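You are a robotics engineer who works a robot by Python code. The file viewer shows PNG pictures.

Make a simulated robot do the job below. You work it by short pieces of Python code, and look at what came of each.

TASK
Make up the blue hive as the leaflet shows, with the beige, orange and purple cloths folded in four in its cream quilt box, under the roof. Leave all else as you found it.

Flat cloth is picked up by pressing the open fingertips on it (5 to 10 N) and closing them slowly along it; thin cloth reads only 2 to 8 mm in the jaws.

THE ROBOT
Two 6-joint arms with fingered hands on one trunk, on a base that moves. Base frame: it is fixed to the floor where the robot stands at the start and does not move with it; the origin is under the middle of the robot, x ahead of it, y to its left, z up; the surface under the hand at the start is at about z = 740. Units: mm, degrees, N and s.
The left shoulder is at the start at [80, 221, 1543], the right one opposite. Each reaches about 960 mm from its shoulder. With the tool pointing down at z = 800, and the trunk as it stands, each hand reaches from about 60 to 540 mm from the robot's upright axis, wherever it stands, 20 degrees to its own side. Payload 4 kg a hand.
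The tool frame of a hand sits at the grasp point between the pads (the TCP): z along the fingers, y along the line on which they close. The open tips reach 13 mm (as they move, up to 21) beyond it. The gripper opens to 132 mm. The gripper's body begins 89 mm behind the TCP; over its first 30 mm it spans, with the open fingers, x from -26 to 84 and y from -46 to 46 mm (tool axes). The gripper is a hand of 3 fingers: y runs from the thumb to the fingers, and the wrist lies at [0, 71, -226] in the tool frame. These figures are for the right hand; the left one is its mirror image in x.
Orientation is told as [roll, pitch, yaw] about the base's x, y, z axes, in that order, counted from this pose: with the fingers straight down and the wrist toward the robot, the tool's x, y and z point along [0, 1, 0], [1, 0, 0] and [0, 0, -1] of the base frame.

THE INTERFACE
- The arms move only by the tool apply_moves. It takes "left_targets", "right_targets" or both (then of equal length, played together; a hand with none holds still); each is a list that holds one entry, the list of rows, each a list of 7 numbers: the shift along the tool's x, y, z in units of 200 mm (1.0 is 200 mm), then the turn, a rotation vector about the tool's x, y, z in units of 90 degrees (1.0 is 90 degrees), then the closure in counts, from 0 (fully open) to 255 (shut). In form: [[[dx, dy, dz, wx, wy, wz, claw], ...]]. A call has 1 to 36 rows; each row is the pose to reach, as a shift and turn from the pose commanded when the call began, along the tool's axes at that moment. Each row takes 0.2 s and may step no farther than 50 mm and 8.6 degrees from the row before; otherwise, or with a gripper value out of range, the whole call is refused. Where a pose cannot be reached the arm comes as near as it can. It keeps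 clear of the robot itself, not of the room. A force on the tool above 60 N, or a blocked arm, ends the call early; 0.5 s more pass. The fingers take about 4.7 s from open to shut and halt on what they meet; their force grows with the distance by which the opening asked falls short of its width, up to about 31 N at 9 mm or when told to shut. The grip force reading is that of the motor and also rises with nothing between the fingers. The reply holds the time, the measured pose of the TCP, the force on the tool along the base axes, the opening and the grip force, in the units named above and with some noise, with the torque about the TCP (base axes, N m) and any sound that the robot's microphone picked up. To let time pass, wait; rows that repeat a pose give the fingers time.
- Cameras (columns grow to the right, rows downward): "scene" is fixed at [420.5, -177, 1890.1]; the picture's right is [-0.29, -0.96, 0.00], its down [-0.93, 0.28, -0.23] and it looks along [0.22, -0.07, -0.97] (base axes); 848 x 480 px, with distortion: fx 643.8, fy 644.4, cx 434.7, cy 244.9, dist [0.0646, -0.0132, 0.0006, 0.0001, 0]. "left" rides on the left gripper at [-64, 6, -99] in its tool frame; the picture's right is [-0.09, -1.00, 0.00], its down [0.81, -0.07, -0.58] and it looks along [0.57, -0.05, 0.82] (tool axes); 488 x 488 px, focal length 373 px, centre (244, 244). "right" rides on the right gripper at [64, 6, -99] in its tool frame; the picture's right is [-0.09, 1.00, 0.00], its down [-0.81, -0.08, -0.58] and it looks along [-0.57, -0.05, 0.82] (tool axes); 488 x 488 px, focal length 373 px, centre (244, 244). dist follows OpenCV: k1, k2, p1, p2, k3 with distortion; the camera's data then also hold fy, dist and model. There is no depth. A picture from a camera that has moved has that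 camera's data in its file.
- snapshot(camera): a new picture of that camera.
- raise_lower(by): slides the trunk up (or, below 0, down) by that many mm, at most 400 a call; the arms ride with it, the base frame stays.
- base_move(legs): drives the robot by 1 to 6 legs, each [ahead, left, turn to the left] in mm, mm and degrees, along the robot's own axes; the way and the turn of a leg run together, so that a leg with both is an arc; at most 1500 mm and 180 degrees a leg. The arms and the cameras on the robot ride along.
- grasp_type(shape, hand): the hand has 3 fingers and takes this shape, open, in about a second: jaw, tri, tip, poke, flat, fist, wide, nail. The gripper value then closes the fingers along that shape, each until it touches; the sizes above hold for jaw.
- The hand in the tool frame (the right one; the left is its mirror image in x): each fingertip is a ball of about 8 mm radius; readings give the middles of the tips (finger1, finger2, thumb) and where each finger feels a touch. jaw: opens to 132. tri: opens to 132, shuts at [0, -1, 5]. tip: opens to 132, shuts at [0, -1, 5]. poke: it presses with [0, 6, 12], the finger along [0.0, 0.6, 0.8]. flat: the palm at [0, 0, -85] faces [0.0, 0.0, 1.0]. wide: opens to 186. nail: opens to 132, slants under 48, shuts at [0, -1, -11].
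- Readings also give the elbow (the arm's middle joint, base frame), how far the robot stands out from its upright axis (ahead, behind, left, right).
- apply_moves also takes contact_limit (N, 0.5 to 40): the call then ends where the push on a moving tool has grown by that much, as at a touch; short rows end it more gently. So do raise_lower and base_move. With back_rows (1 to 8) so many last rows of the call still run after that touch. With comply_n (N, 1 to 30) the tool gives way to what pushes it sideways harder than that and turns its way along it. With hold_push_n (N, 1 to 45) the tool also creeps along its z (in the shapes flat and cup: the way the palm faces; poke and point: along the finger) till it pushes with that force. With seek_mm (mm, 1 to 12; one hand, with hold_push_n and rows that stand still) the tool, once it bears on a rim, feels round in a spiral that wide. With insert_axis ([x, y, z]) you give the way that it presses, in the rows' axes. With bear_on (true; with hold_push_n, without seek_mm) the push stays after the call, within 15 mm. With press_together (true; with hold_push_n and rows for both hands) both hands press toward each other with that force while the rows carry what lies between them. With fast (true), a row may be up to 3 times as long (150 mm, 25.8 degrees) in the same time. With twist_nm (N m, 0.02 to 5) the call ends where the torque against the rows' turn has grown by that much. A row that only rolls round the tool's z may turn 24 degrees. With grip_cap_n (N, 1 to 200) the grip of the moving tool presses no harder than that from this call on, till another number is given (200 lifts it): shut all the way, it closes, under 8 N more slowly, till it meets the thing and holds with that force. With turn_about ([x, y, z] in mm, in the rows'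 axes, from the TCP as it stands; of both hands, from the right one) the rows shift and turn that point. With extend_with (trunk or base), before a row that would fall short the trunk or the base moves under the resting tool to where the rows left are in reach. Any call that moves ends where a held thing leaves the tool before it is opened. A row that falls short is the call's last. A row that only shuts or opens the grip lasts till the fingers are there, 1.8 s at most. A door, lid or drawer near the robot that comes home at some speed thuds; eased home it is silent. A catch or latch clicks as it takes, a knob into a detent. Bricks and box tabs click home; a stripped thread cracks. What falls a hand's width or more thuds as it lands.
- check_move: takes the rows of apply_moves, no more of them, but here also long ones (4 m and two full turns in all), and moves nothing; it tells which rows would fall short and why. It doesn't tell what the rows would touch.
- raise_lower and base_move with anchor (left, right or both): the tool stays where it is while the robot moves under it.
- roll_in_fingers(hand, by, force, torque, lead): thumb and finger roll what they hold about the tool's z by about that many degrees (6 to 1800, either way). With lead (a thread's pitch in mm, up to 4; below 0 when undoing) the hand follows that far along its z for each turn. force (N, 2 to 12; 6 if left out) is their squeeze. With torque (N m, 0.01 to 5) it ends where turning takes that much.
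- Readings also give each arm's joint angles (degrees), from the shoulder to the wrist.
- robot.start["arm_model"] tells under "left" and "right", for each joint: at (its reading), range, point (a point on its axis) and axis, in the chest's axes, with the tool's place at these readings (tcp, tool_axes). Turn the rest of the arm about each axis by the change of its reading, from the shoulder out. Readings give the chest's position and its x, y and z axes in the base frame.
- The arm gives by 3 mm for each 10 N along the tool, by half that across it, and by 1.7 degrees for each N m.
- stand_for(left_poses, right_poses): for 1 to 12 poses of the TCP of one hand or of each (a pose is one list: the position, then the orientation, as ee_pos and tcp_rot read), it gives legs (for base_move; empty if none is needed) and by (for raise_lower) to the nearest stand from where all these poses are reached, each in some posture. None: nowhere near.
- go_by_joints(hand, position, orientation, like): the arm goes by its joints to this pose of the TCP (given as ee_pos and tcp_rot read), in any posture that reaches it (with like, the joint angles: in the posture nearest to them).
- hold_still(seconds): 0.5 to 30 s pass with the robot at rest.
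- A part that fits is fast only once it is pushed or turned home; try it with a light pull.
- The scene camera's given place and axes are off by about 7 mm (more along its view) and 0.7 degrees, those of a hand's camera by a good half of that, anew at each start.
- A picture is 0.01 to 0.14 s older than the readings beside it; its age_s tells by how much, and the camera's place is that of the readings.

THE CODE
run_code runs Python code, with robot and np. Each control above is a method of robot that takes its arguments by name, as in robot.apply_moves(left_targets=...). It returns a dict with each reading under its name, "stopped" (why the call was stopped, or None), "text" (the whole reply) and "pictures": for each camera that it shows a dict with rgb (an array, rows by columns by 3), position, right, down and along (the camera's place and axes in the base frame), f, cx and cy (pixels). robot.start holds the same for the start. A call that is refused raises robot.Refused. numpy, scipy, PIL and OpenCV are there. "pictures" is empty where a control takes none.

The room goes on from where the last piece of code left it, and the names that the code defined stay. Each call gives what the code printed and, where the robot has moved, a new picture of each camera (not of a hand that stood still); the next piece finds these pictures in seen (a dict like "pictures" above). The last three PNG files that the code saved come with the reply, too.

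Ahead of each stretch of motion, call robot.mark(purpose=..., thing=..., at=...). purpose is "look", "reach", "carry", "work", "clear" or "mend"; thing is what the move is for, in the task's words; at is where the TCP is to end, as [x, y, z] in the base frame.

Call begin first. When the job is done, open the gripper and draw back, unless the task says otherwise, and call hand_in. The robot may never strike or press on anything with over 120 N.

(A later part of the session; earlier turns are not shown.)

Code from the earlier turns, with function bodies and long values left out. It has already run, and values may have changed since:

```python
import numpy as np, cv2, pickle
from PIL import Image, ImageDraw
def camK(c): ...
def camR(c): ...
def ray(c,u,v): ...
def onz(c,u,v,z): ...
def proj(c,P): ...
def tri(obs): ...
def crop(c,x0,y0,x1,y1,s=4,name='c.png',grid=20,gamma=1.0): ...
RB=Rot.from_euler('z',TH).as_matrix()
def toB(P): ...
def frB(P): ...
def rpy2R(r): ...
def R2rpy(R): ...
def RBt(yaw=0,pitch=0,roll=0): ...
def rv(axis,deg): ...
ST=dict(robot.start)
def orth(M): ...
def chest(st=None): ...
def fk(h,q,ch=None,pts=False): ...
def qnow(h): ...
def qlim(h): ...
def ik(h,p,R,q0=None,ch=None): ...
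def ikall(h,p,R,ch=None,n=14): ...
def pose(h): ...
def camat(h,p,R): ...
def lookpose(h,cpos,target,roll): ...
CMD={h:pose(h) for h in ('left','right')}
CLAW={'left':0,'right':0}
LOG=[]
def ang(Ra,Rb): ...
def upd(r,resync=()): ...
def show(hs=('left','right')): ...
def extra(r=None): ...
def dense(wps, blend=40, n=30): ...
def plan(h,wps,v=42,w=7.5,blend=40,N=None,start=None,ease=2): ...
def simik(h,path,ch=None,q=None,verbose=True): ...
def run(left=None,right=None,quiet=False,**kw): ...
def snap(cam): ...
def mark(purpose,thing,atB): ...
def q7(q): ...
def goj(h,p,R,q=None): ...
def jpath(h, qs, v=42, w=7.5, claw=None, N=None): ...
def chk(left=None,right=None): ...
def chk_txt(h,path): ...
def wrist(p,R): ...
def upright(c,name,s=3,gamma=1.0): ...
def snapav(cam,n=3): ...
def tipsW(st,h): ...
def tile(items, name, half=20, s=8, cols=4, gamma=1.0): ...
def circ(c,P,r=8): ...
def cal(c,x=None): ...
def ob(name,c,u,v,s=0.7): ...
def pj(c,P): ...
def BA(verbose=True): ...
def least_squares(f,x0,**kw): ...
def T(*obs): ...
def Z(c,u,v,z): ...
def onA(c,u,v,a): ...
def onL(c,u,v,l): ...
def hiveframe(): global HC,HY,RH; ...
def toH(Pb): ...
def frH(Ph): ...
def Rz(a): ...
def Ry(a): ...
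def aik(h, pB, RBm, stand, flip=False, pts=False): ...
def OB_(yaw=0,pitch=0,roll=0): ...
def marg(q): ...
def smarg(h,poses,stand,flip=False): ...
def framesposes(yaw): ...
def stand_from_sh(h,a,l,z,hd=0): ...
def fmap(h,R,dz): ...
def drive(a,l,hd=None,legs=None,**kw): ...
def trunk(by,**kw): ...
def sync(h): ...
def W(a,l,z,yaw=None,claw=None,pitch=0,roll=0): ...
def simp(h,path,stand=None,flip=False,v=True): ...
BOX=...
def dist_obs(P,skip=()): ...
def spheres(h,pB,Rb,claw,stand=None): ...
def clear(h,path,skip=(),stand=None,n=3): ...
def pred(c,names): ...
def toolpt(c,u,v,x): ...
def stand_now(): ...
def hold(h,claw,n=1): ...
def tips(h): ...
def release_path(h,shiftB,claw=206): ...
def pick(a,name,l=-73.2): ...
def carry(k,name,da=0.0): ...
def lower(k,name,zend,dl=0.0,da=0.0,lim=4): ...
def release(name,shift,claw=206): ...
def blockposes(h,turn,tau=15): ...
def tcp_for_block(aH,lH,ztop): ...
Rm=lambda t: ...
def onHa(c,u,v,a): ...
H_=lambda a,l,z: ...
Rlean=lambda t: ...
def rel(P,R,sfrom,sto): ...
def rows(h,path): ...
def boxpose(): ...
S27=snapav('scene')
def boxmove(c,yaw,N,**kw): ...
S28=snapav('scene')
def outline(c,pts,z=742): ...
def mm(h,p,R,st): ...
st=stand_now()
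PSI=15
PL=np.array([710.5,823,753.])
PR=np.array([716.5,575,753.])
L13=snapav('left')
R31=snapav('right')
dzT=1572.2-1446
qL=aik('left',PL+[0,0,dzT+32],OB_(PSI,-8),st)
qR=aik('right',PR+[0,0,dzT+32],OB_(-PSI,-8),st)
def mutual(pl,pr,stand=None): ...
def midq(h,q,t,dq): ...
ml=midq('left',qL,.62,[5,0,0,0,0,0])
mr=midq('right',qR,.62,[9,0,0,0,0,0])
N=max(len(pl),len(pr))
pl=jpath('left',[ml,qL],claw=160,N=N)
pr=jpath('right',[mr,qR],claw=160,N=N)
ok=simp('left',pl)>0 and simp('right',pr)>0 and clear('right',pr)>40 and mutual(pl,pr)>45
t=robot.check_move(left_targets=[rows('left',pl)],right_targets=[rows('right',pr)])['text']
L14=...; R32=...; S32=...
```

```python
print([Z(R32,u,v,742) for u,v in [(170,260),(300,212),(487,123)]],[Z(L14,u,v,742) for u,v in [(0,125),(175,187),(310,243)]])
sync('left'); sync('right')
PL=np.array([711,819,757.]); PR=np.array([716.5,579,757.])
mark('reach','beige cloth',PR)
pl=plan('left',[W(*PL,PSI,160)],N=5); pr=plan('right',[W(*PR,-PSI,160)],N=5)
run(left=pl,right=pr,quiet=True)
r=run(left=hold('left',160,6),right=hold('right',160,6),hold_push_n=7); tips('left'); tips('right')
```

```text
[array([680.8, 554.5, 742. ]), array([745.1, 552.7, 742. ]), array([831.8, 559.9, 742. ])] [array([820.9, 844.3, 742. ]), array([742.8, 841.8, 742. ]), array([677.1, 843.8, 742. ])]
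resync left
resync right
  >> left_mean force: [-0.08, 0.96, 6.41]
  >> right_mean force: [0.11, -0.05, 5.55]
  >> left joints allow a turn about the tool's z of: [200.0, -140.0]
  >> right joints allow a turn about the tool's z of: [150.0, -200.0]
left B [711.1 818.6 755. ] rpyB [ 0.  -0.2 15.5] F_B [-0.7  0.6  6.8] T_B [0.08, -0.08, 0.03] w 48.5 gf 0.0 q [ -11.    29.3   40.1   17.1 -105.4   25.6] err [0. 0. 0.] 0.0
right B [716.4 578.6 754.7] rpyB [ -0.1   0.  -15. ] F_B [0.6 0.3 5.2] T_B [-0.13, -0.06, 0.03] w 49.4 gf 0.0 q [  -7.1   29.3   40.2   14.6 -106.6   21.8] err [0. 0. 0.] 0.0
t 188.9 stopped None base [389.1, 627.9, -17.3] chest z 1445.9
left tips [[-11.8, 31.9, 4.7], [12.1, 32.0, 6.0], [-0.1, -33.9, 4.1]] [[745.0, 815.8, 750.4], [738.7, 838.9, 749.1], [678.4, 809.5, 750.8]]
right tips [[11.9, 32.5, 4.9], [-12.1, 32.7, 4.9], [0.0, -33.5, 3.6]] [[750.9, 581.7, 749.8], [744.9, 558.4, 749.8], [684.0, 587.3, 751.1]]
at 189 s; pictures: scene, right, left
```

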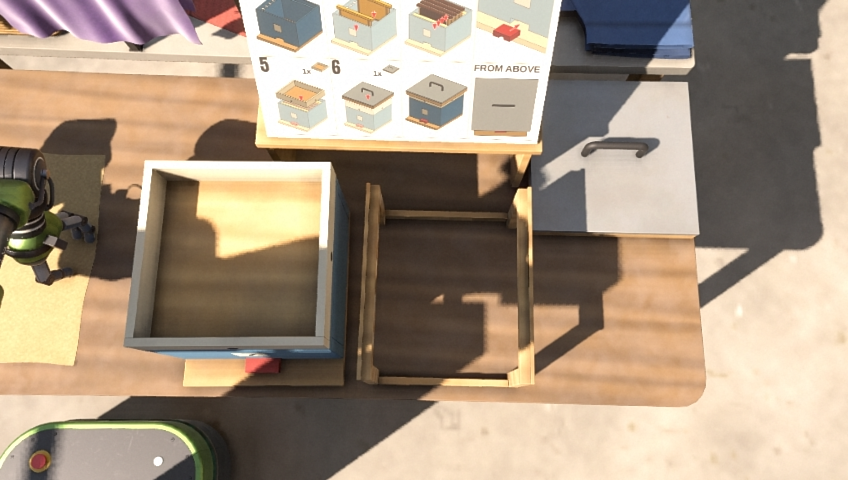

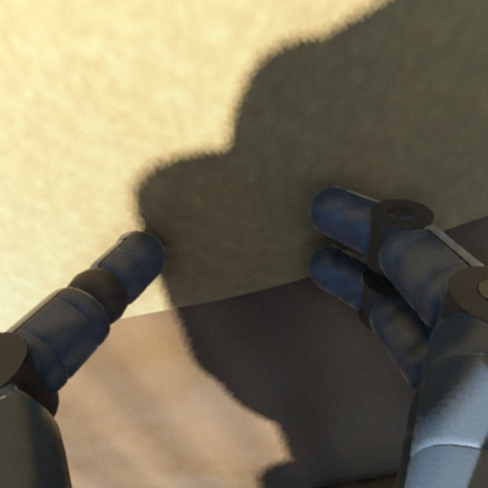

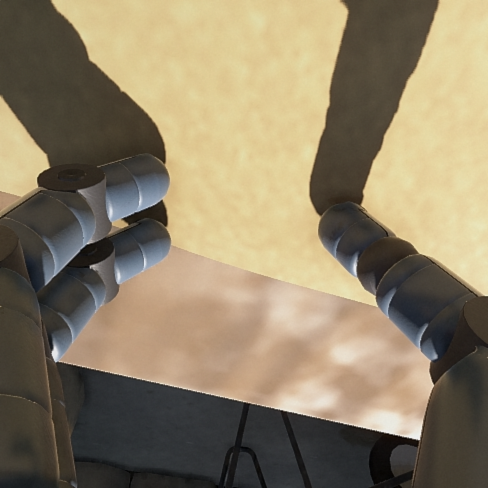

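```python
def closing(h,c0,n=10,m=3): return [(CMD[h][0],CMD[h][1],c0+(255-c0)*t) for t in np.linspace(0,1,n+1)[1:]]+hold(h,255,m)
mark('work','beige cloth',PR)
r=run(left=closing('left',160),right=closing('right',160),hold_push_n=7); tips('left'); tips('right')
```

```text
resync left
resync right
  >> left joints allow a turn about the tool's z of: [200.0, -140.0]
  >> right joints allow a turn about the tool's z of: [150.0, -200.0]
  >> stopped in row 1 (left hand): the held thing left the tool; the commanded pose is now the measured one
left B [709.6 818.  755. ] rpyB [-0.1 -0.1 15.5] F_B [-1.1 -0.5  6.3] T_B [0.09, -0.02, 0.01] w 44.4 gf 0.0 q [ -11.1   29.3   40.    17.2 -105.4   25.5] err [0. 0. 0.] 0.0
right B [715.7 578.7 754.3] rpyB [ -0.1  -0.1 -15. ] F_B [-1.5  0.9  6.6] T_B [-0.15, -0.06, -0.02] w 44.6 gf 0.1 q [  -7.1   29.4   39.6   14.6 -106.3   21.7] err [0. 0. 0.] 0.0
t 190.1 stopped stopped in row 1 (left hand): the held thing left the tool; the commanded pose is now the measured one base [389.0, 628.0, -17.3] chest z 1446.1
left tips [[-11.8, 31.4, 5.6], [11.9, 31.4, 5.0], [0.2, -31.1, 3.0]] [[743.0, 815.0, 749.5], [736.7, 837.8, 750.0], [679.6, 809.8, 751.9]]
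right tips [[11.9, 28.8, 4.6], [-12.1, 30.5, 4.6], [0.0, -28.4, 4.7]] [[746.6, 582.7, 749.7], [742.1, 559.1, 749.8], [688.3, 586.0, 749.6]]
at 190 s; pictures: scene, right, left
```

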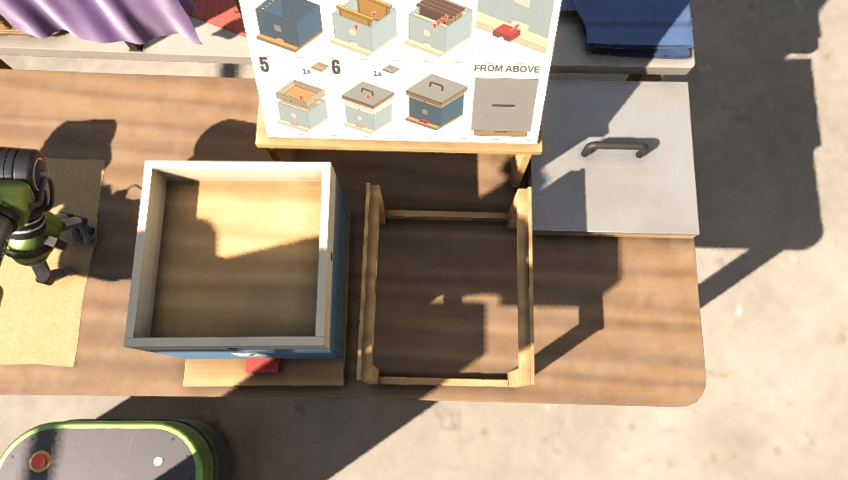

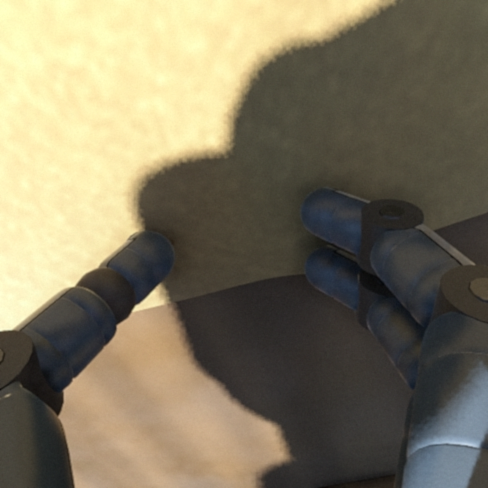

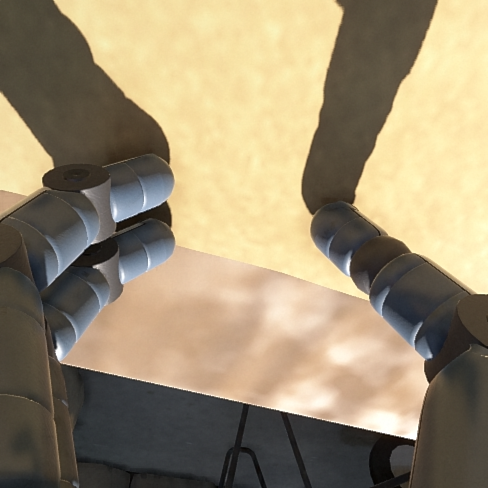

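```python
S33=snapav('scene')
a=crop(S32,0,135,130,380,4,'t.png',grid=10); b=crop(S33,0,135,130,380,4,'t.png',grid=10)
I=Image.new('RGB',(a.width*2,a.height)); I.paste(a,(0,0)); I.paste(b,(a.width,0)); I.save('a.png')
print(LOG[-1])
```

```text
time_s: 190.1
left_ee_pos: [924.7, 563.5, 755.0]
left_tcp_rot: [-0.1, -0.1, -2.2]
left_contact_force: [-1.2, -0.1, 6.3]
left_ft_torque: [0.08, -0.05, 0.01]
left_width: 44.4
left_grasp_force: 0.0
left_shape: jaw
left_fingertips: [[-11.8, 31.4, 5.6], [11.9, 31.4, 5.0], [0.2, -31.1, 3.0]]
left_joint angles: [-11.1, 29.3, 0.0, 40.0, 17.2, -105.4, 25.5]
left_elbow: [725.0, 708.0, 1138.0]
right_ee_pos: [857.8, 333.7, 754.3]
right_tcp_rot: [-0.1, -0.1, -32.7]
right_contact_force: [-1.2, 1.3, 6.6]
right_ft_torque: [-0.16, -0.01, -0.02]
right_width: 44.6
right_grasp_force: 0.1
right_shape: jaw
right_fingertips: [[11.9, 28.8, 4.6], [-12.1, 30.5, 4.6], [0.0, -28.4, 4.7]]
right_joint angles: [-7.1, 29.4, 0.0, 39.6, 14.6, -106.3, 21.7]
right_elbow: [614.9, 352.0, 1138.0]
left joints allow a turn about the tool's z of: [200.0, -140.0]
right joints allow a turn about the tool's z of: [150.0, -200.0]
trunk travel left (down, up): [-698.0, 142.0]
robot x, y, heading: [389.0, 628.0, -17.3]
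stands out: [660.0, 290.0, 300.0, 300.0]
chest position: [393.2, 624.8, 1446.1]
chest axes: [[0.9537, -0.3009, -0.0011], [0.3009, 0.9537, 0.0], [0.0011, -0.0003, 1.0]]
stopped in row 1 (left hand): the held thing left the tool; the commanded pose is now the measured one
at 190 s; pictures: t.png, a.png
```

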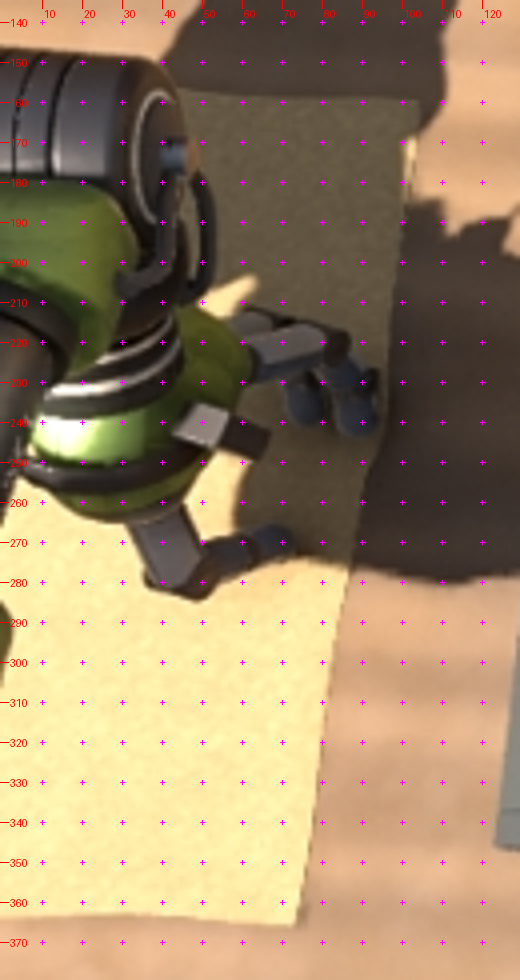

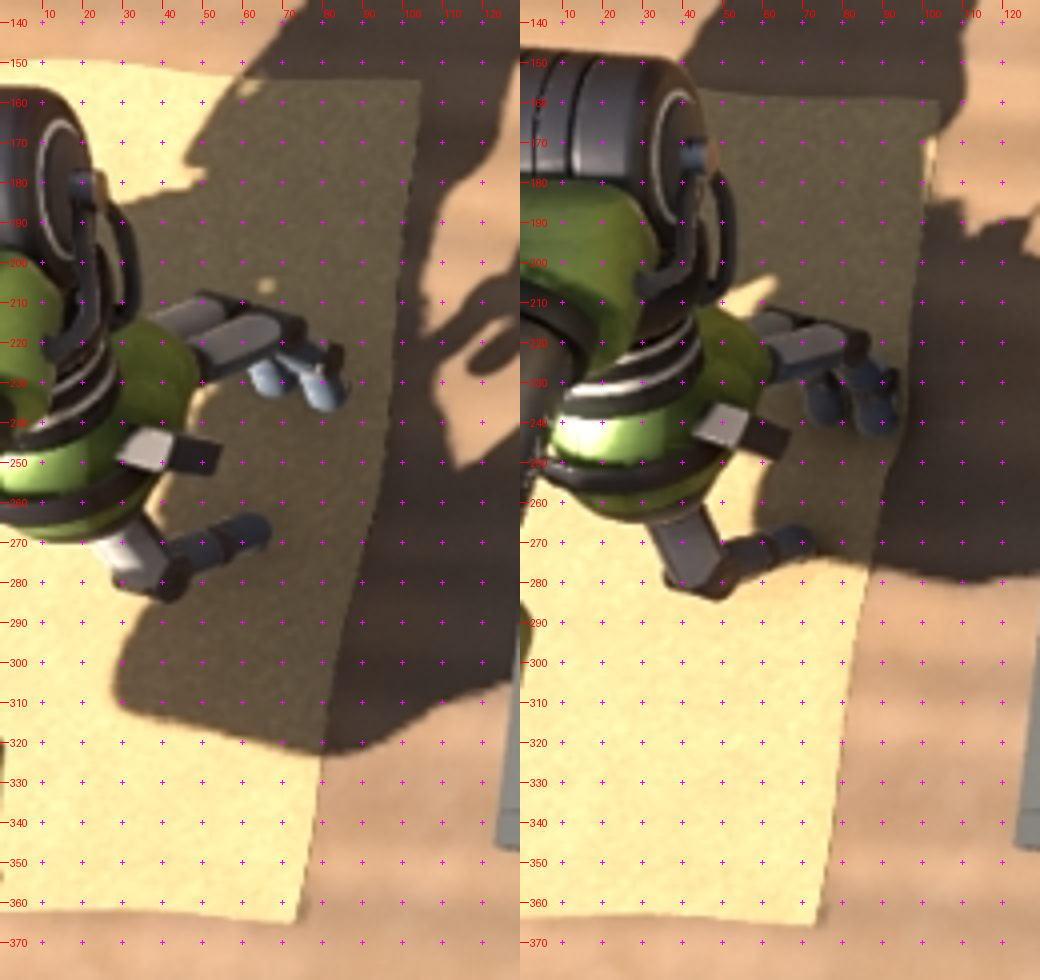

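```python
CLAW['left']=CLAW['right']=170
r=run(left=closing('left',170,9),right=closing('right',170,9),hold_push_n=7); tips('left'); tips('right')
```

```text
resync left
resync right
  >> left joints allow a turn about the tool's z of: [200.0, -140.0]
  >> right joints allow a turn about the tool's z of: [150.0, -200.0]
  >> stopped in row 1 (right hand): the held thing left the tool; the commanded pose is now the measured one
left B [710.8 817.9 754.5] rpyB [ 0.   0.  15.5] F_B [-0.8  0.2  6.6] T_B [0.0, 0.02, -0.02] w 35.5 gf 0.0 q [ -11.1   29.7   39.4   17.2 -105.2   25.4] err [0. 0. 0.] 0.0
right B [716.2 578.9 754.6] rpyB [ -0.1   0.1 -15. ] F_B [-0.9 -0.1  6. ] T_B [-0.05, -0.03, 0.0] w 37.2 gf 0.0 q [  -7.1   29.4   39.8   14.7 -106.5   21.7] err [0. 0. 0.] 0.0
t 191.3 stopped stopped in row 1 (right hand): the held thing left the tool; the commanded pose is now the measured one base [389.1, 627.9, -17.3] chest z 1446.1
left tips [[-12.1, 24.4, 5.0], [12.4, 25.7, 5.3], [0.3, -25.1, 4.5]] [[737.5, 812.8, 749.5], [732.2, 836.7, 749.2], [686.5, 811.5, 750.0]]
right tips [[12.7, 25.2, 4.5], [-11.6, 26.6, 4.5], [0.1, -26.9, 3.5]] [[743.8, 584.6, 750.0], [738.9, 560.8, 750.1], [690.2, 585.9, 751.1]]
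at 191 s; pictures: scene, right, left
```

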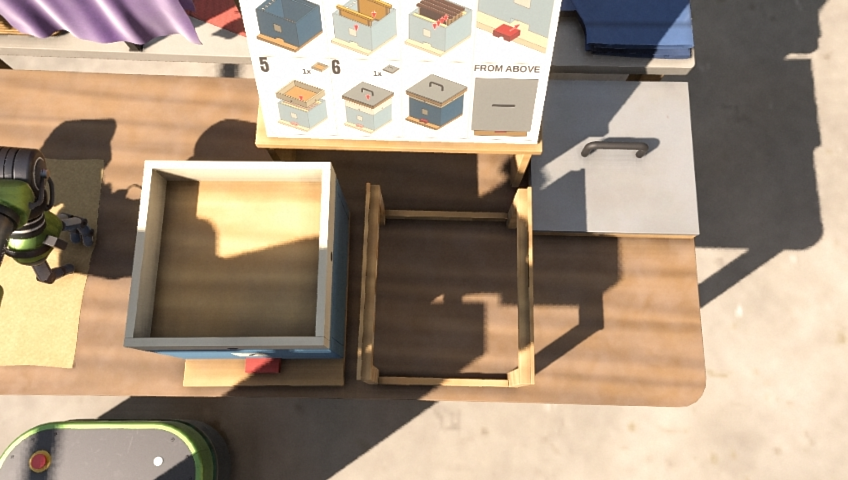

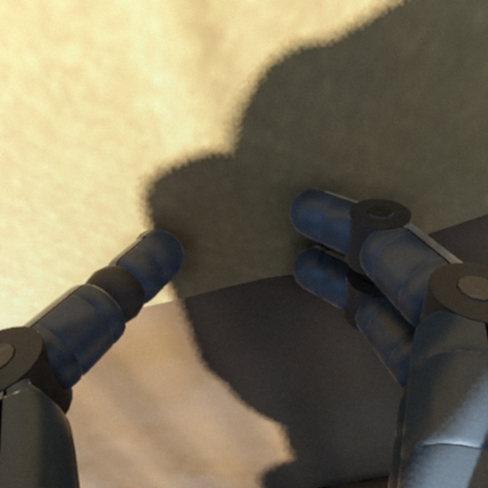

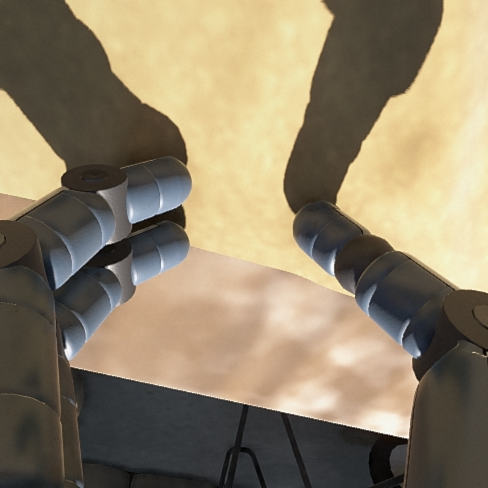

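```python
r=run(left=hold('left',255,4),right=hold('right',255,4),hold_push_n=7); tips('left'); tips('right')
```

```text
resync left
resync right
  >> left_mean force: [-0.58, -1.27, 6.02]
  >> right_mean force: [-0.27, 0.9, 5.26]
  >> left joints allow a turn about the tool's z of: [200.0, -140.0]
  >> right joints allow a turn about the tool's z of: [150.0, -200.0]
left B [711.  817.6 755.4] rpyB [-0.1  0.1 15.5] F_B [-0.5 -1.4  7.1] T_B [0.01, 0.08, 0.01] w 0.0 gf 31.1 q [ -11.    29.7   39.4   17.3 -105.4   25.4] err [0. 0. 0.] 0.0
right B [716.4 579.2 754.6] rpyB [  0.    0.1 -15. ] F_B [-0.8  0.4  6.8] T_B [-0.03, 0.01, 0.01] w 0.0 gf 31.1 q [  -7.2   29.6   39.4   14.7 -106.4   21.7] err [0. 0. 0.] 0.0
t 194.9 stopped None base [389.1, 627.9, -17.3] chest z 1446.0
left tips [[-12.6, 4.3, 4.8], [12.4, 6.0, 5.0], [0.3, -4.8, 3.9]] [[718.5, 806.6, 750.6], [713.5, 831.1, 750.4], [706.3, 816.6, 751.5]]
right tips [[12.3, 4.1, 5.5], [-11.5, 4.3, 5.1], [0.1, -5.2, 4.7]] [[723.5, 590.1, 749.1], [717.6, 567.0, 749.5], [711.4, 580.7, 749.9]]
at 195 s; pictures: scene, right, left
```

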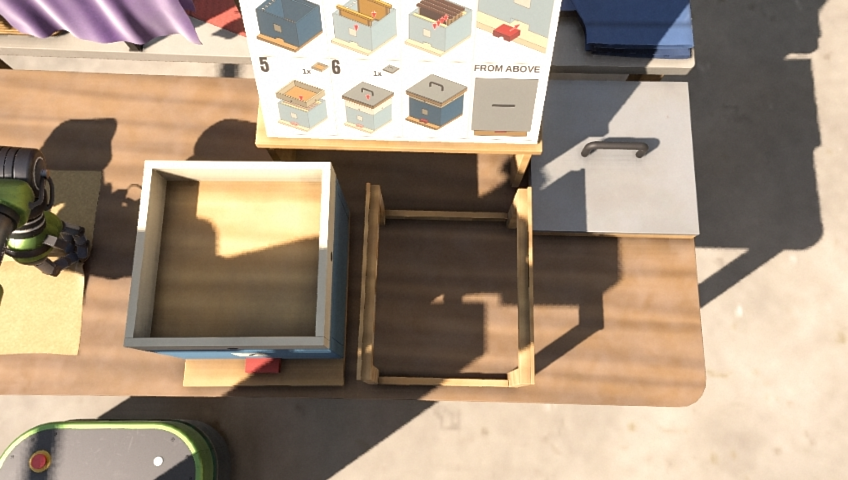

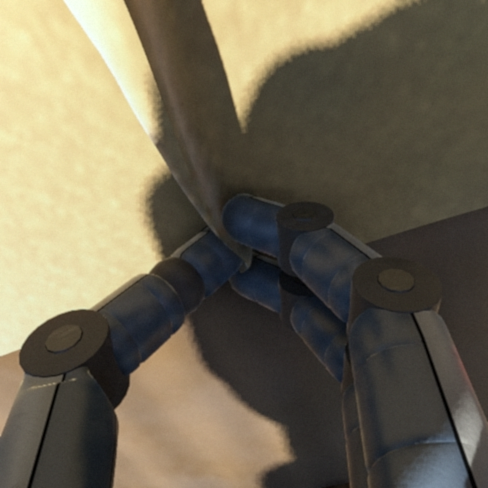

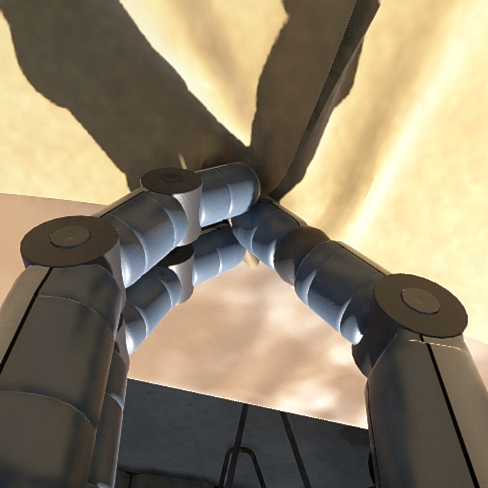

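```python
def pair(wl,wr,N=None,**kw):
    if N is None: N=max(len(plan('left',wl,**kw)),len(plan('right',wr,**kw)))
    return plan('left',wl,N=N,**kw),plan('right',wr,N=N,**kw)
def go2(pl,pr,check=True,**kw):
    m=min(simp('left',pl),simp('right',pr)); mutual(pl,pr)
    if check:
        n=len(pl); idx=range(n) if n<=36 else [int(round(i)) for i in np.linspace(0,n-1,36)]
        t=robot.check_move(left_targets=[rows('left',[pl[i] for i in idx])],right_targets=[rows('right',[pr[i] for i in idx])])['text']
        if not t.startswith('every'): print('NOT RUN:',t); return None
    return run(left=pl,right=pr,**kw)
lL,lR=818.5,578.5
wl=[W(714,lL,800,10,255,-14),W(730,lL+1,880,3,255,-36),W(800,lL+2,965,0,255,-52)]
wr=[W(716,lR,800,-10,255,-14),W(730,lR-1,880,-3,255,-36),W(800,lR-2,965,0,255,-52)]
pl,pr=pair(wl,wr,v=24,w=6,blend=40)
mark('work','beige cloth',(800,lR,965))
r=go2(pl,pr)
L15=snapav('left'); R33=snapav('right'); S34=snapav('scene')
```

```text
left n 13 margin 5.2 jump 11.0 min [ -17.1    5.7   41.4   -3.3 -109.8   15.1] max [-11.5  29.1 102.1  16.7 -98.2  25.9]
right n 13 margin 4.1 jump 12.0 min [ -11.9    4.    42.5   -2.4 -110.9   10.9] max [ -7.1  28.4 104.1  14.3 -98.4  22.1]
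mutual 50 (4, 'cam', 'cam')
  >> left joints allow a turn about the tool's z of: [190.0, -150.0]
  >> right joints allow a turn about the tool's z of: [150.0, -190.0]
left B [799.2 820.6 963.3] rpyB [  0.1 -52.   -0.1] F_B [ 0.8 -0.4  0.8] T_B [-0.24, 0.17, -0.25] w 0.0 gf 31.0 q [-16.3   6.8 103.2  -3.4 -98.3  15.2] err [-0.8  0.1 -1.7] 0.1
right B [800.1 577.4 962.9] rpyB [  0.2 -51.9  -0.1] F_B [-0.6  4.1  0.8] T_B [-0.06, 0.09, -0.04] w 0.0 gf 30.6 q [-11.5   5.6 104.6  -2.3 -98.4  11.1] err [ 0.1  0.9 -2.1] 0.2
t 198.1 stopped None base [389.1, 627.9, -17.3] chest z 1445.9
at 199 s; pictures: scene, right, left
```

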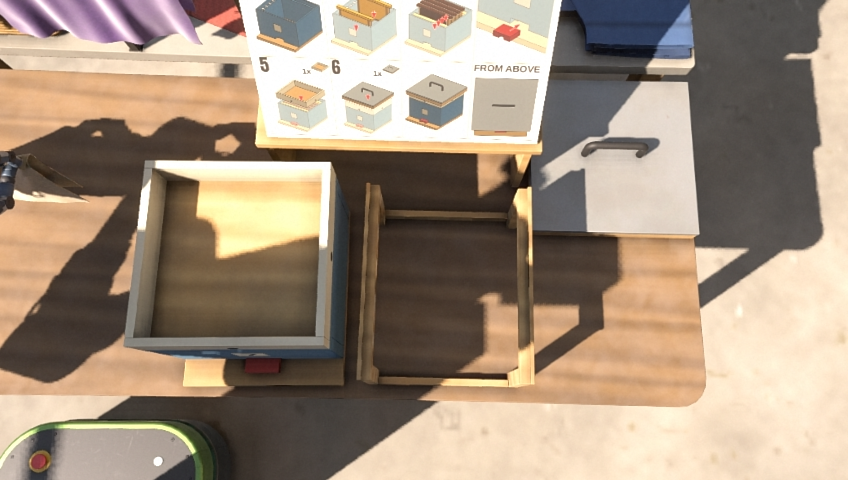

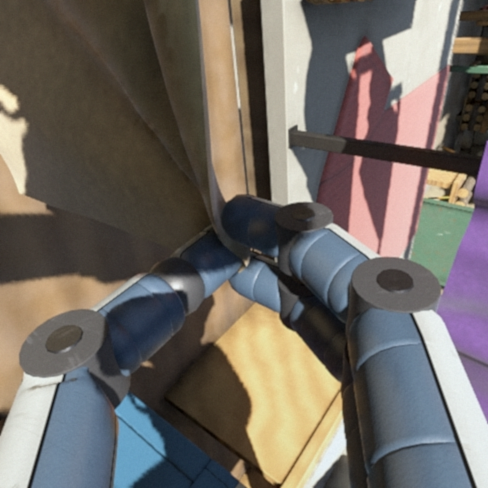

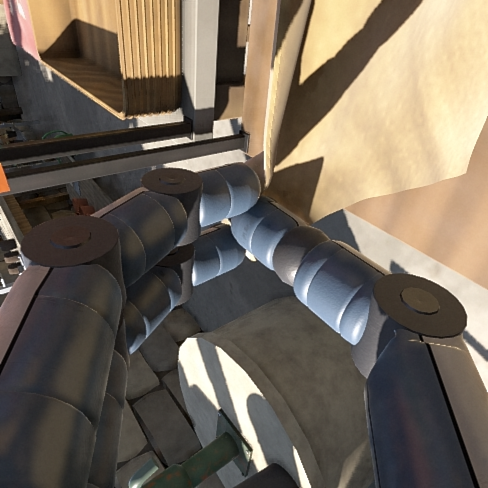

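```python
lL,lR=818.5,579.5
wl=[W(795,lL,928,0,255,-50),W(752,lL,900,0,255,-48),W(575,lL,766,0,255,-33)]
wr=[W(795,lR,928,0,255,-50),W(752,lR,900,0,255,-48),W(575,lR,766,0,255,-33)]
pl,pr=pair(wl,wr,v=20,w=6,blend=20)
mark('work','beige cloth',(575,lR,766))
r=go2(pl,pr)
L16=snapav('left'); R34=snapav('right'); S35=snapav('scene')
```

```text
left n 18 margin 17.1 jump 2.0 min [-25.5 -14.5  97.5  -3.2 -97.9  15.2] max [-16.3   7.5 101.6   3.  -89.3  24.9]
right n 18 margin 16.9 jump 2.0 min [-18.5 -16.7  99.3  -2.4 -98.1  11. ] max [-11.2   5.9 103.6   2.3 -89.2  18.8]
mutual 55 (17, 'cam', 'cam')
  >> left joints allow a turn about the tool's z of: [210.0, -130.0]
  >> right joints allow a turn about the tool's z of: [140.0, -200.0]
left B [573.7 819.2 763.5] rpyB [  0.2 -33.1  -0.1] F_B [ 0.1 -0.1  1. ] T_B [-0.06, 0.02, -0.01] w 0.0 gf 31.4 q [-25.7 -15.1  97.5   2.8 -88.7  25.3] err [-1.3  0.7 -2.5] 0.2
right B [574.4 578.8 763.4] rpyB [  0.1 -33.1  -0.1] F_B [0.4 1.  1.1] T_B [0.02, 0.15, 0.04] w 0.0 gf 30.8 q [-18.7 -17.   99.1   2.3 -88.5  18.8] err [-0.6 -0.7 -2.6] 0.1
t 203.2 stopped None base [389.1, 627.9, -17.3] chest z 1445.9
at 203 s; pictures: scene, right, left
```

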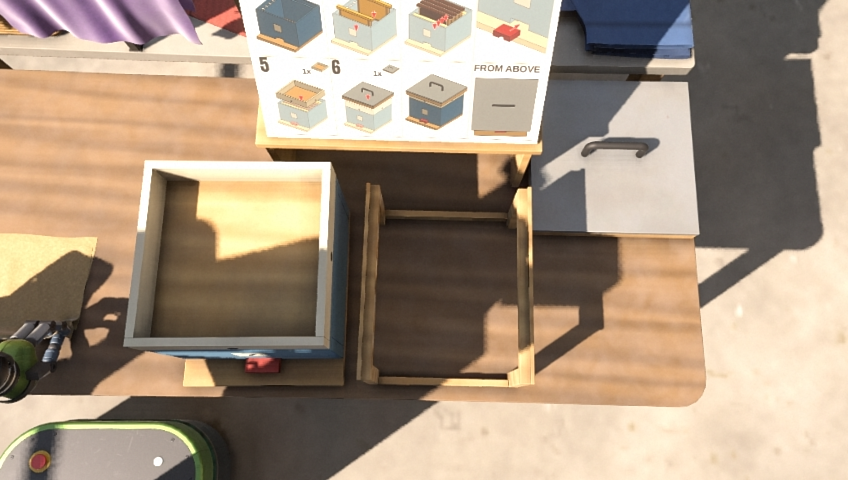

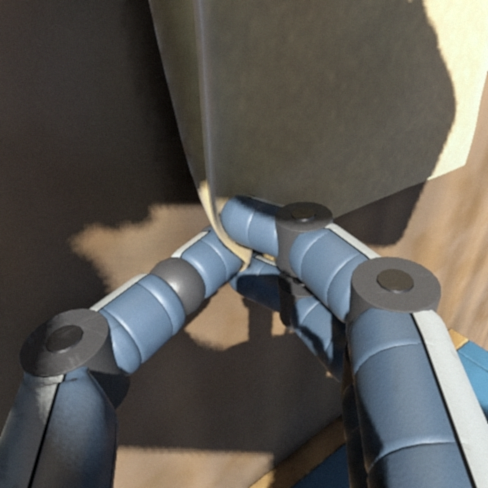

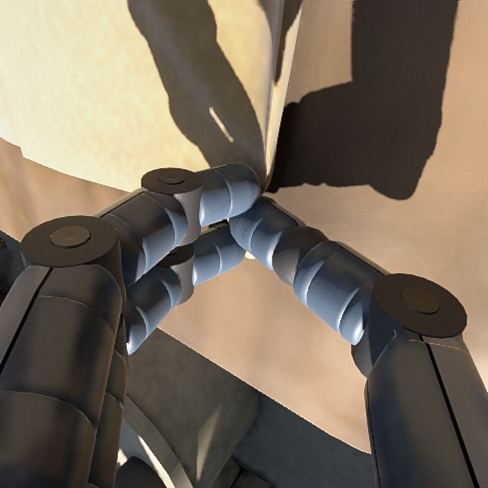

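```python
print('grey box',[Z(S28,189.5,329,z) for z in (1110,1130,1150)],'cam end',[Z(S28,307,335,z) for z in (1100,1120)],S28['st']['right_ee_pos'] and toB(S28['st']['right_ee_pos']))
print('far corners',Z(S35,97,237,743),Z(S35,0,233,743),Z(R34,466,164,743),Z(L16,20,155,743),Z(L16,21,147,743))
sync('left'); sync('right')
def rel_path(h,open_to=205,back=(-22,0,42)):
    p,R=CMD[h]; pa=[(p+[0,0,2],R,open_to),(p+[0,0,3],R,open_to),(p+frB([-2,0,4]),R,open_to),(p+frB([-4,0,5]),R,open_to)]
    return pa+plan(h,[(p+frB(back),R,open_to-15)],start=pa[-1],v=18,ease=1)
mark('clear','beige cloth',(552,579,805))
run(left=rel_path('left'),right=rel_path('right'))
L17=snapav('left'); R35=snapav('right'); S36=snapav('scene')
```

```text
grey box [array([ 547.9,  236.7, 1110. ]), array([ 545.7,  229.4, 1130. ]), array([ 543.5,  222.1, 1150. ])] cam end [array([ 543.9,  100.2, 1100. ]), array([ 541.9,   96.4, 1120. ])] [545.9 182.  995.9]
far corners [750.5 551.6 743. ] [754.2 718.6 743. ] [745.7 553.7 743. ] [737.5 848.2 743. ] [734.1 842.5 743. ]
  >> left joints allow a turn about the tool's z of: [210.0, -130.0]
  >> right joints allow a turn about the tool's z of: [310.0, -330.0]
left B [552.3 819.2 805.4] rpyB [  0.2 -33.1  -0.1] F_B [0.6 1.4 0.9] T_B [-0.14, 0.14, -0.08] w 33.4 gf 0.0 q [-27.7 -19.1 107.8   3.  -94.8  27.6] err [ 0.6 -0.  -0.1] 0.0
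right B [552.2 579.2 805.6] rpyB [  0.2 -33.1  -0.1] F_B [0.5 0.9 0.3] T_B [-0.08, 0.11, 0.01] w 33.1 gf 0.1 q [-20.5 -21.3 109.4   2.6 -94.5  20.7] err [-0.2  0.4  0.2] 0.1
t 205.2 stopped None base [389.1, 627.9, -17.3] chest z 1445.9
at 205 s; pictures: scene, right, left
```

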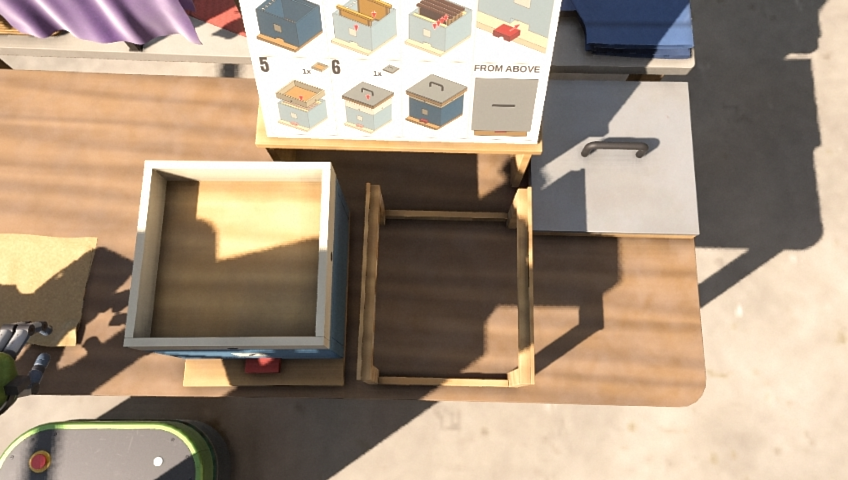

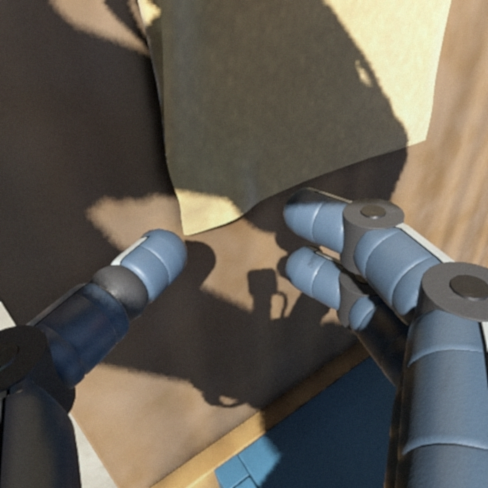

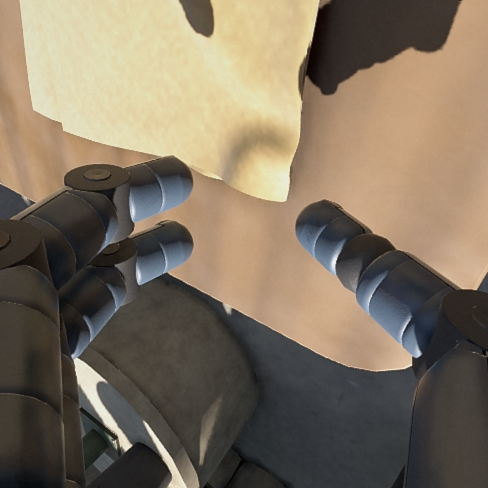

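```python
print('scene',[Z(S36,u,v,744)[:2] for u,v in [(97,237),(0,233.5),(75.5,346),(40,346)]])
print('right',[Z(R35,u,v,744)[:2] for u,v in [(426,139),(449,0),(185,235),(160,120),(138,0)]])
print('left',[Z(L17,u,v,744)[:2] for u,v in [(33,109),(20,0),(63,129),(60,100),(287,201),(302,100),(318,0),(150,153)]])
crop(L17,0,0,340,220,4,'a.png',gamma=2.2)
crop(S36,0,215,120,365,8,'b.png',gamma=1.2,grid=10)
```

```text
scene [array([750.3, 551.1]), array([753. , 717.7]), array([557., 558.]), array([556.5, 616.4])]
right [array([744.7, 553.5]), array([741. , 635.4]), array([557.5, 555.5]), array([557.5, 611.7]), array([558.9, 652.5])]
left [array([764. , 840.4]), array([751.4, 775.6]), array([733.5, 846.7]), array([730.8, 827.3]), array([564.7, 838.9]), array([565.9, 792.4]), array([566.4, 758.1]), array([653.8, 840.6])]
at 205 s; pictures: a.png, b.png
```

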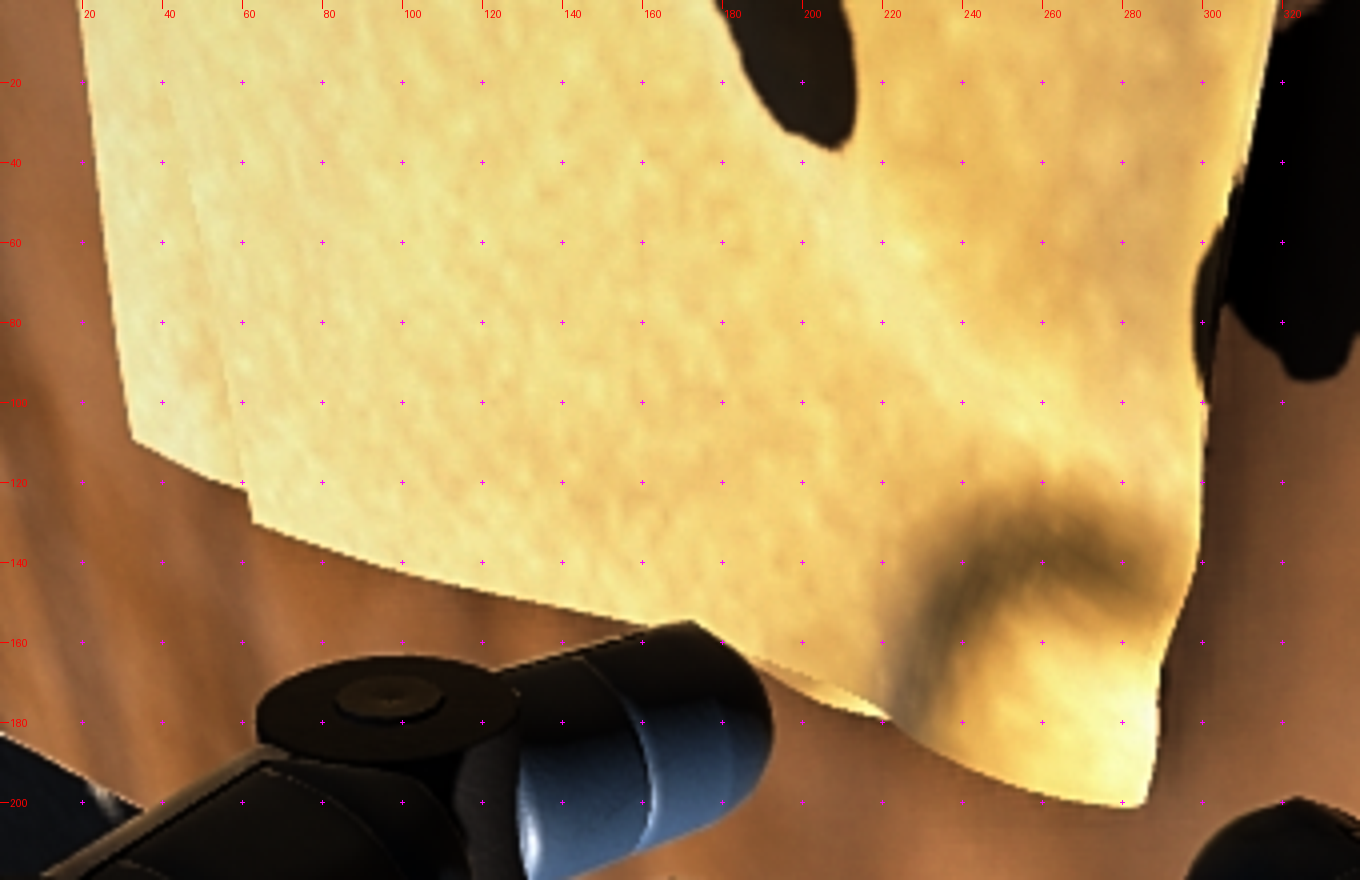

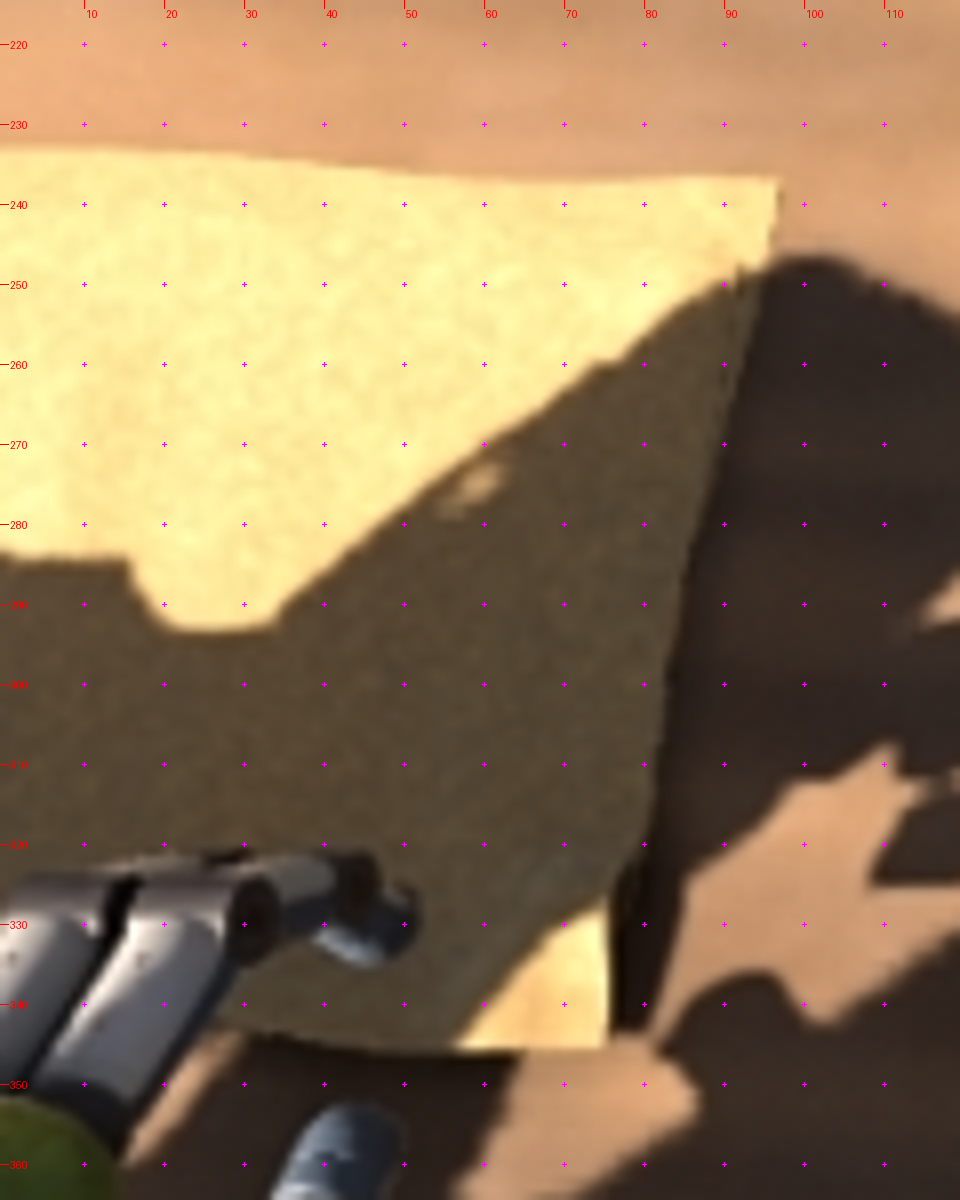

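```python
def spheres(h,pB,Rb,claw,stand=None):
    m=-1 if h=='left' else 1; g=8+66*(1-claw/255); S=[]
    for x,sy in ((12,1),(-12,1),(0,-1)):
        S+=[((x,sy*g,5),9,'tip'),((x,sy*(g*.85+17),-13),10,'fing'),((x,sy*(g*.55+36),-44),12,'fing'),((x,sy*(g*.25+32),-70),12,'fing')]
    S+=[((0,0,-105),36,'palm'),((0,12,-135),40,'palm'),((0,35,-175),42,'palm'),((0,71,-226),62,'wrist'),((70*m,6,-110),19,'cam'),((45*m,6,-125),14,'cam'),((60*m,25,-130),12,'cable'),((-42*m,4,-128),14,'gbox')]
    out=[(pB+Rb@np.array(p,float),r,n) for p,r,n in S]
    a=aik(h,pB,Rb,stand or stand_now(),pts=True)
    if a is not None:
        s,e,w=a[1]
        out+=[(e+(w-e)*t,r,'fore') for t,r in ((0,70),(.25,58),(.5,45),(.75,52))]+[(s+(e-s)*t,66,'upper') for t in (.4,.7)]
    return out
BOX['hive']=([537,98,742],[809,372,991]); BOX.pop('qbox',None)
def ORI(yaw,tx=0,ty=0): return OB_(yaw)@rv([1,0,0],tx)@rv([0,1,0],ty)
# tx<0 or >0 lowers the thumb?
print((ORI(0,-1.2)@np.array([0,-33,4]))[2],(ORI(0,-1.2)@np.array([0,33,5]))[2])
YF,YN=86,-112
PF=np.array([711,693.5,757.]); PN=np.array([586,701.5,757.]); st=stand_now()
qL=aik('left',PF+[0,0,38],ORI(YF,-1.2),st); qR=aik('right',PN+[0,0,38],ORI(YN,-1.2),st); print(qL,qR)
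sync('left'); sync('right')
ml=midq('left',qL,.5,[0,2,0,0,0,0]); mr=midq('right',qR,.5,[6,2,3,0,0,0])
pl=jpath('left',[ml,qL],claw=160,w=8.2); pr=jpath('right',[mr,qR],claw=160,w=8.2); N=max(len(pl),len(pr))
pl=jpath('left',[ml,qL],claw=160,N=N); pr=jpath('right',[mr,qR],claw=160,N=N)
simp('left',pl); simp('right',pr); clear('left',pl); clear('right',pr); mutual(pl,pr); chk(left=pl,right=pr)
print([toB(p).round().tolist() for p,R,c in pl[::3]],[toB(p).round().tolist() for p,R,c in pr[::3]])
```

```text
-4.690222590050162 -4.307803561223448
[-21.5  18.8  63.9  38.6 -73.6  98.9] [-25.5  -6.8  95.3  28.7 -61.  130. ]
left n 17 margin 20.3 jump 5.0 min [-27.3 -17.6  63.9   3.6 -94.7  28.4] max [-21.5  19.  106.4  38.7 -73.8  98.7]
right n 17 margin 20.9 jump 8.0 min [-25.5 -20.5  95.4   3.  -94.1  22.1] max [-17.   -6.7 108.9  28.4 -61.  130.3]
left clear [(('bench', 'tip'), 23, 5), (('bench', 'fing'), 31, 5), (('bench', 'palm'), 104, 4)]
right clear [(('bench', 'tip'), 38, 0), (('bench', 'fing'), 44, 0), (('bench', 'palm'), 116, 0)]
mutual 3 (13, 'palm', 'cam')
every row is in reach
[[557.0, 817.0, 804.0], [603.0, 791.0, 794.0], [649.0, 764.0, 790.0], [678.0, 741.0, 787.0], [697.0, 718.0, 788.0], [711.0, 695.0, 796.0]] [[556.0, 579.0, 807.0], [594.0, 577.0, 818.0], [623.0, 577.0, 828.0], [633.0, 595.0, 826.0], [612.0, 643.0, 807.0], [590.0, 697.0, 797.0]]
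at 205 s; pictures: scene
```

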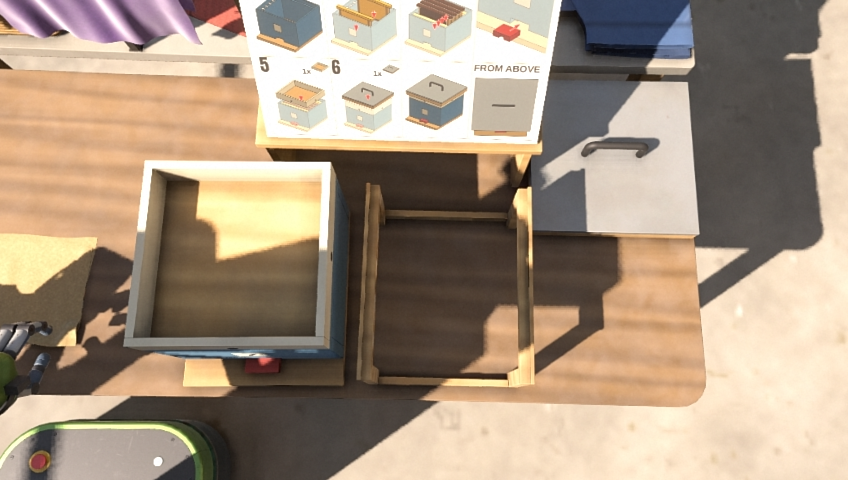

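```python
def WR(P,R,c): return (frB(P),RB@R,c)
wl=[WR([650,780,815],OB_(45,-16),170),WR(PF+[0,0,38],ORI(YF,-1.2),160)]
wr=[WR([560,580,815],OB_(-55,-14),175),WR([570,620,805],ORI(YN+4,-1.2),165),WR(PN+[0,0,38],ORI(YN,-1.2),160)]
pl,pr=pair(wl,wr,w=8.2,blend=60)
simp('left',pl); simp('right',pr); clear('left',pl); clear('right',pr); m=mutual(pl,pr); mutual(pl[-1:],pr[-1:])
if m>12:
    mark('reach','beige cloth',PN); r=go2(pl,pr)
    L18=snapav('left'); R36=snapav('right'); S37=snapav('scene')
```

```text
left n 18 margin 12.7 jump 5.0 min [ -27.3  -17.6   63.9    3.5 -102.3   28.4] max [-21.2  18.8 106.7  38.6 -73.6  98.9]
right n 18 margin 12.7 jump 10.0 min [ -25.5  -20.4   95.3    3.3 -102.3   22.2] max [-11.5  -6.8 108.9  34.4 -61.  130. ]
left clear [(('bench', 'tip'), 37, 0), (('bench', 'fing'), 44, 0), (('bench', 'palm'), 116, 0)]
right clear [(('bench', 'tip'), 37, 0), (('bench', 'fing'), 44, 0), (('bench', 'palm'), 116, 0)]
mutual 4 (17, 'gbox', 'cam')
mutual 4 (0, 'gbox', 'cam')
at 205 s; pictures: none, as the robot has not moved
```

```python
for yf,yn,af_,an_ in [(86,-112,711,586),(80,-118,712,586),(75,-115,712,585),(70,-110,712,584),(70,-120,712,586),(105,-75,712,578),(110,-70,712,578),(70,-100,712,582)]:
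    a=[WR([af_,694,757],ORI(yf,-1.2),160)]; b=[WR([an_,701,757],ORI(yn,-1.2),160)]
    print(yf,yn,end=' '); mutual(a,b)
```

```text
86 -112 mutual 5 (0, 'gbox', 'cam')
80 -118 mutual 16 (0, 'gbox', 'cam')
75 -115 mutual 14 (0, 'palm', 'cam')
70 -110 mutual 11 (0, 'palm', 'cam')
70 -120 mutual 18 (0, 'palm', 'cam')
105 -75 mutual 5 (0, 'gbox', 'cable')
110 -70 mutual 10 (0, 'gbox', 'cable')
70 -100 mutual 5 (0, 'gbox', 'cam')
at 205 s; pictures: none, as the robot has not moved
```

```python
YF,YN=80,-118; PF=np.array([711,693.5,757.]); PN=np.array([586,701,757.])
wl=[WR([650,780,815],OB_(42,-16),170),WR(PF+[0,0,38],ORI(YF,-1.2),160)]
wr=[WR([560,580,815],OB_(-58,-14),175),WR([570,620,805],ORI(YN+4,-1.2),165),WR(PN+[0,0,38],ORI(YN,-1.2),160)]
pl,pr=pair(wl,wr,w=8.2,blend=60)
if mutual(pl,pr)>12:
    mark('reach','beige cloth',PN); r=go2(pl,pr)
    L18=snapav('left'); R36=snapav('right'); S37=snapav('scene')
```

```text
mutual 15 (17, 'gbox', 'cam')
left n 18 margin 12.1 jump 5.0 min [ -27.3  -17.6   62.     3.5 -102.9   28.3] max [-21.2  20.1 106.7  39.2 -77.   93.5]
right n 18 margin 13.5 jump 11.0 min [ -26.3  -20.4   95.9    3.3 -101.5   22.3] max [-11.8  -7.5 108.9  33.3 -57.8 137. ]
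mutual 15 (17, 'gbox', 'cam')
  >> left joints allow a turn about the tool's z of: [160.0, -60.0]
  >> right joints allow a turn about the tool's z of: [20.0, -100.0]
left B [711.4 693.5 795.4] rpyB [ 0.1 -1.1 80.1] F_B [ 0.1  0.3 -0.5] T_B [-0.03, 0.01, 0.01] w 47.8 gf 0.0 q [-21.3  18.9  64.   39.1 -77.4  94.3] err [0.4 0.  0.4] 0.2
right B [586.4 700.8 794.9] rpyB [  -0.2   -1.5 -118. ] F_B [ 0.3 -0.  -0.4] T_B [0.01, 0.06, 0.01] w 47.5 gf 0.0 q [-27.   -7.9  96.5  24.9 -58.  137.7] err [ 0.4 -0.2 -0.1] 0.4
t 210.0 stopped None base [389.1, 627.9, -17.3] chest z 1445.9
at 210 s; pictures: scene, right, left
```

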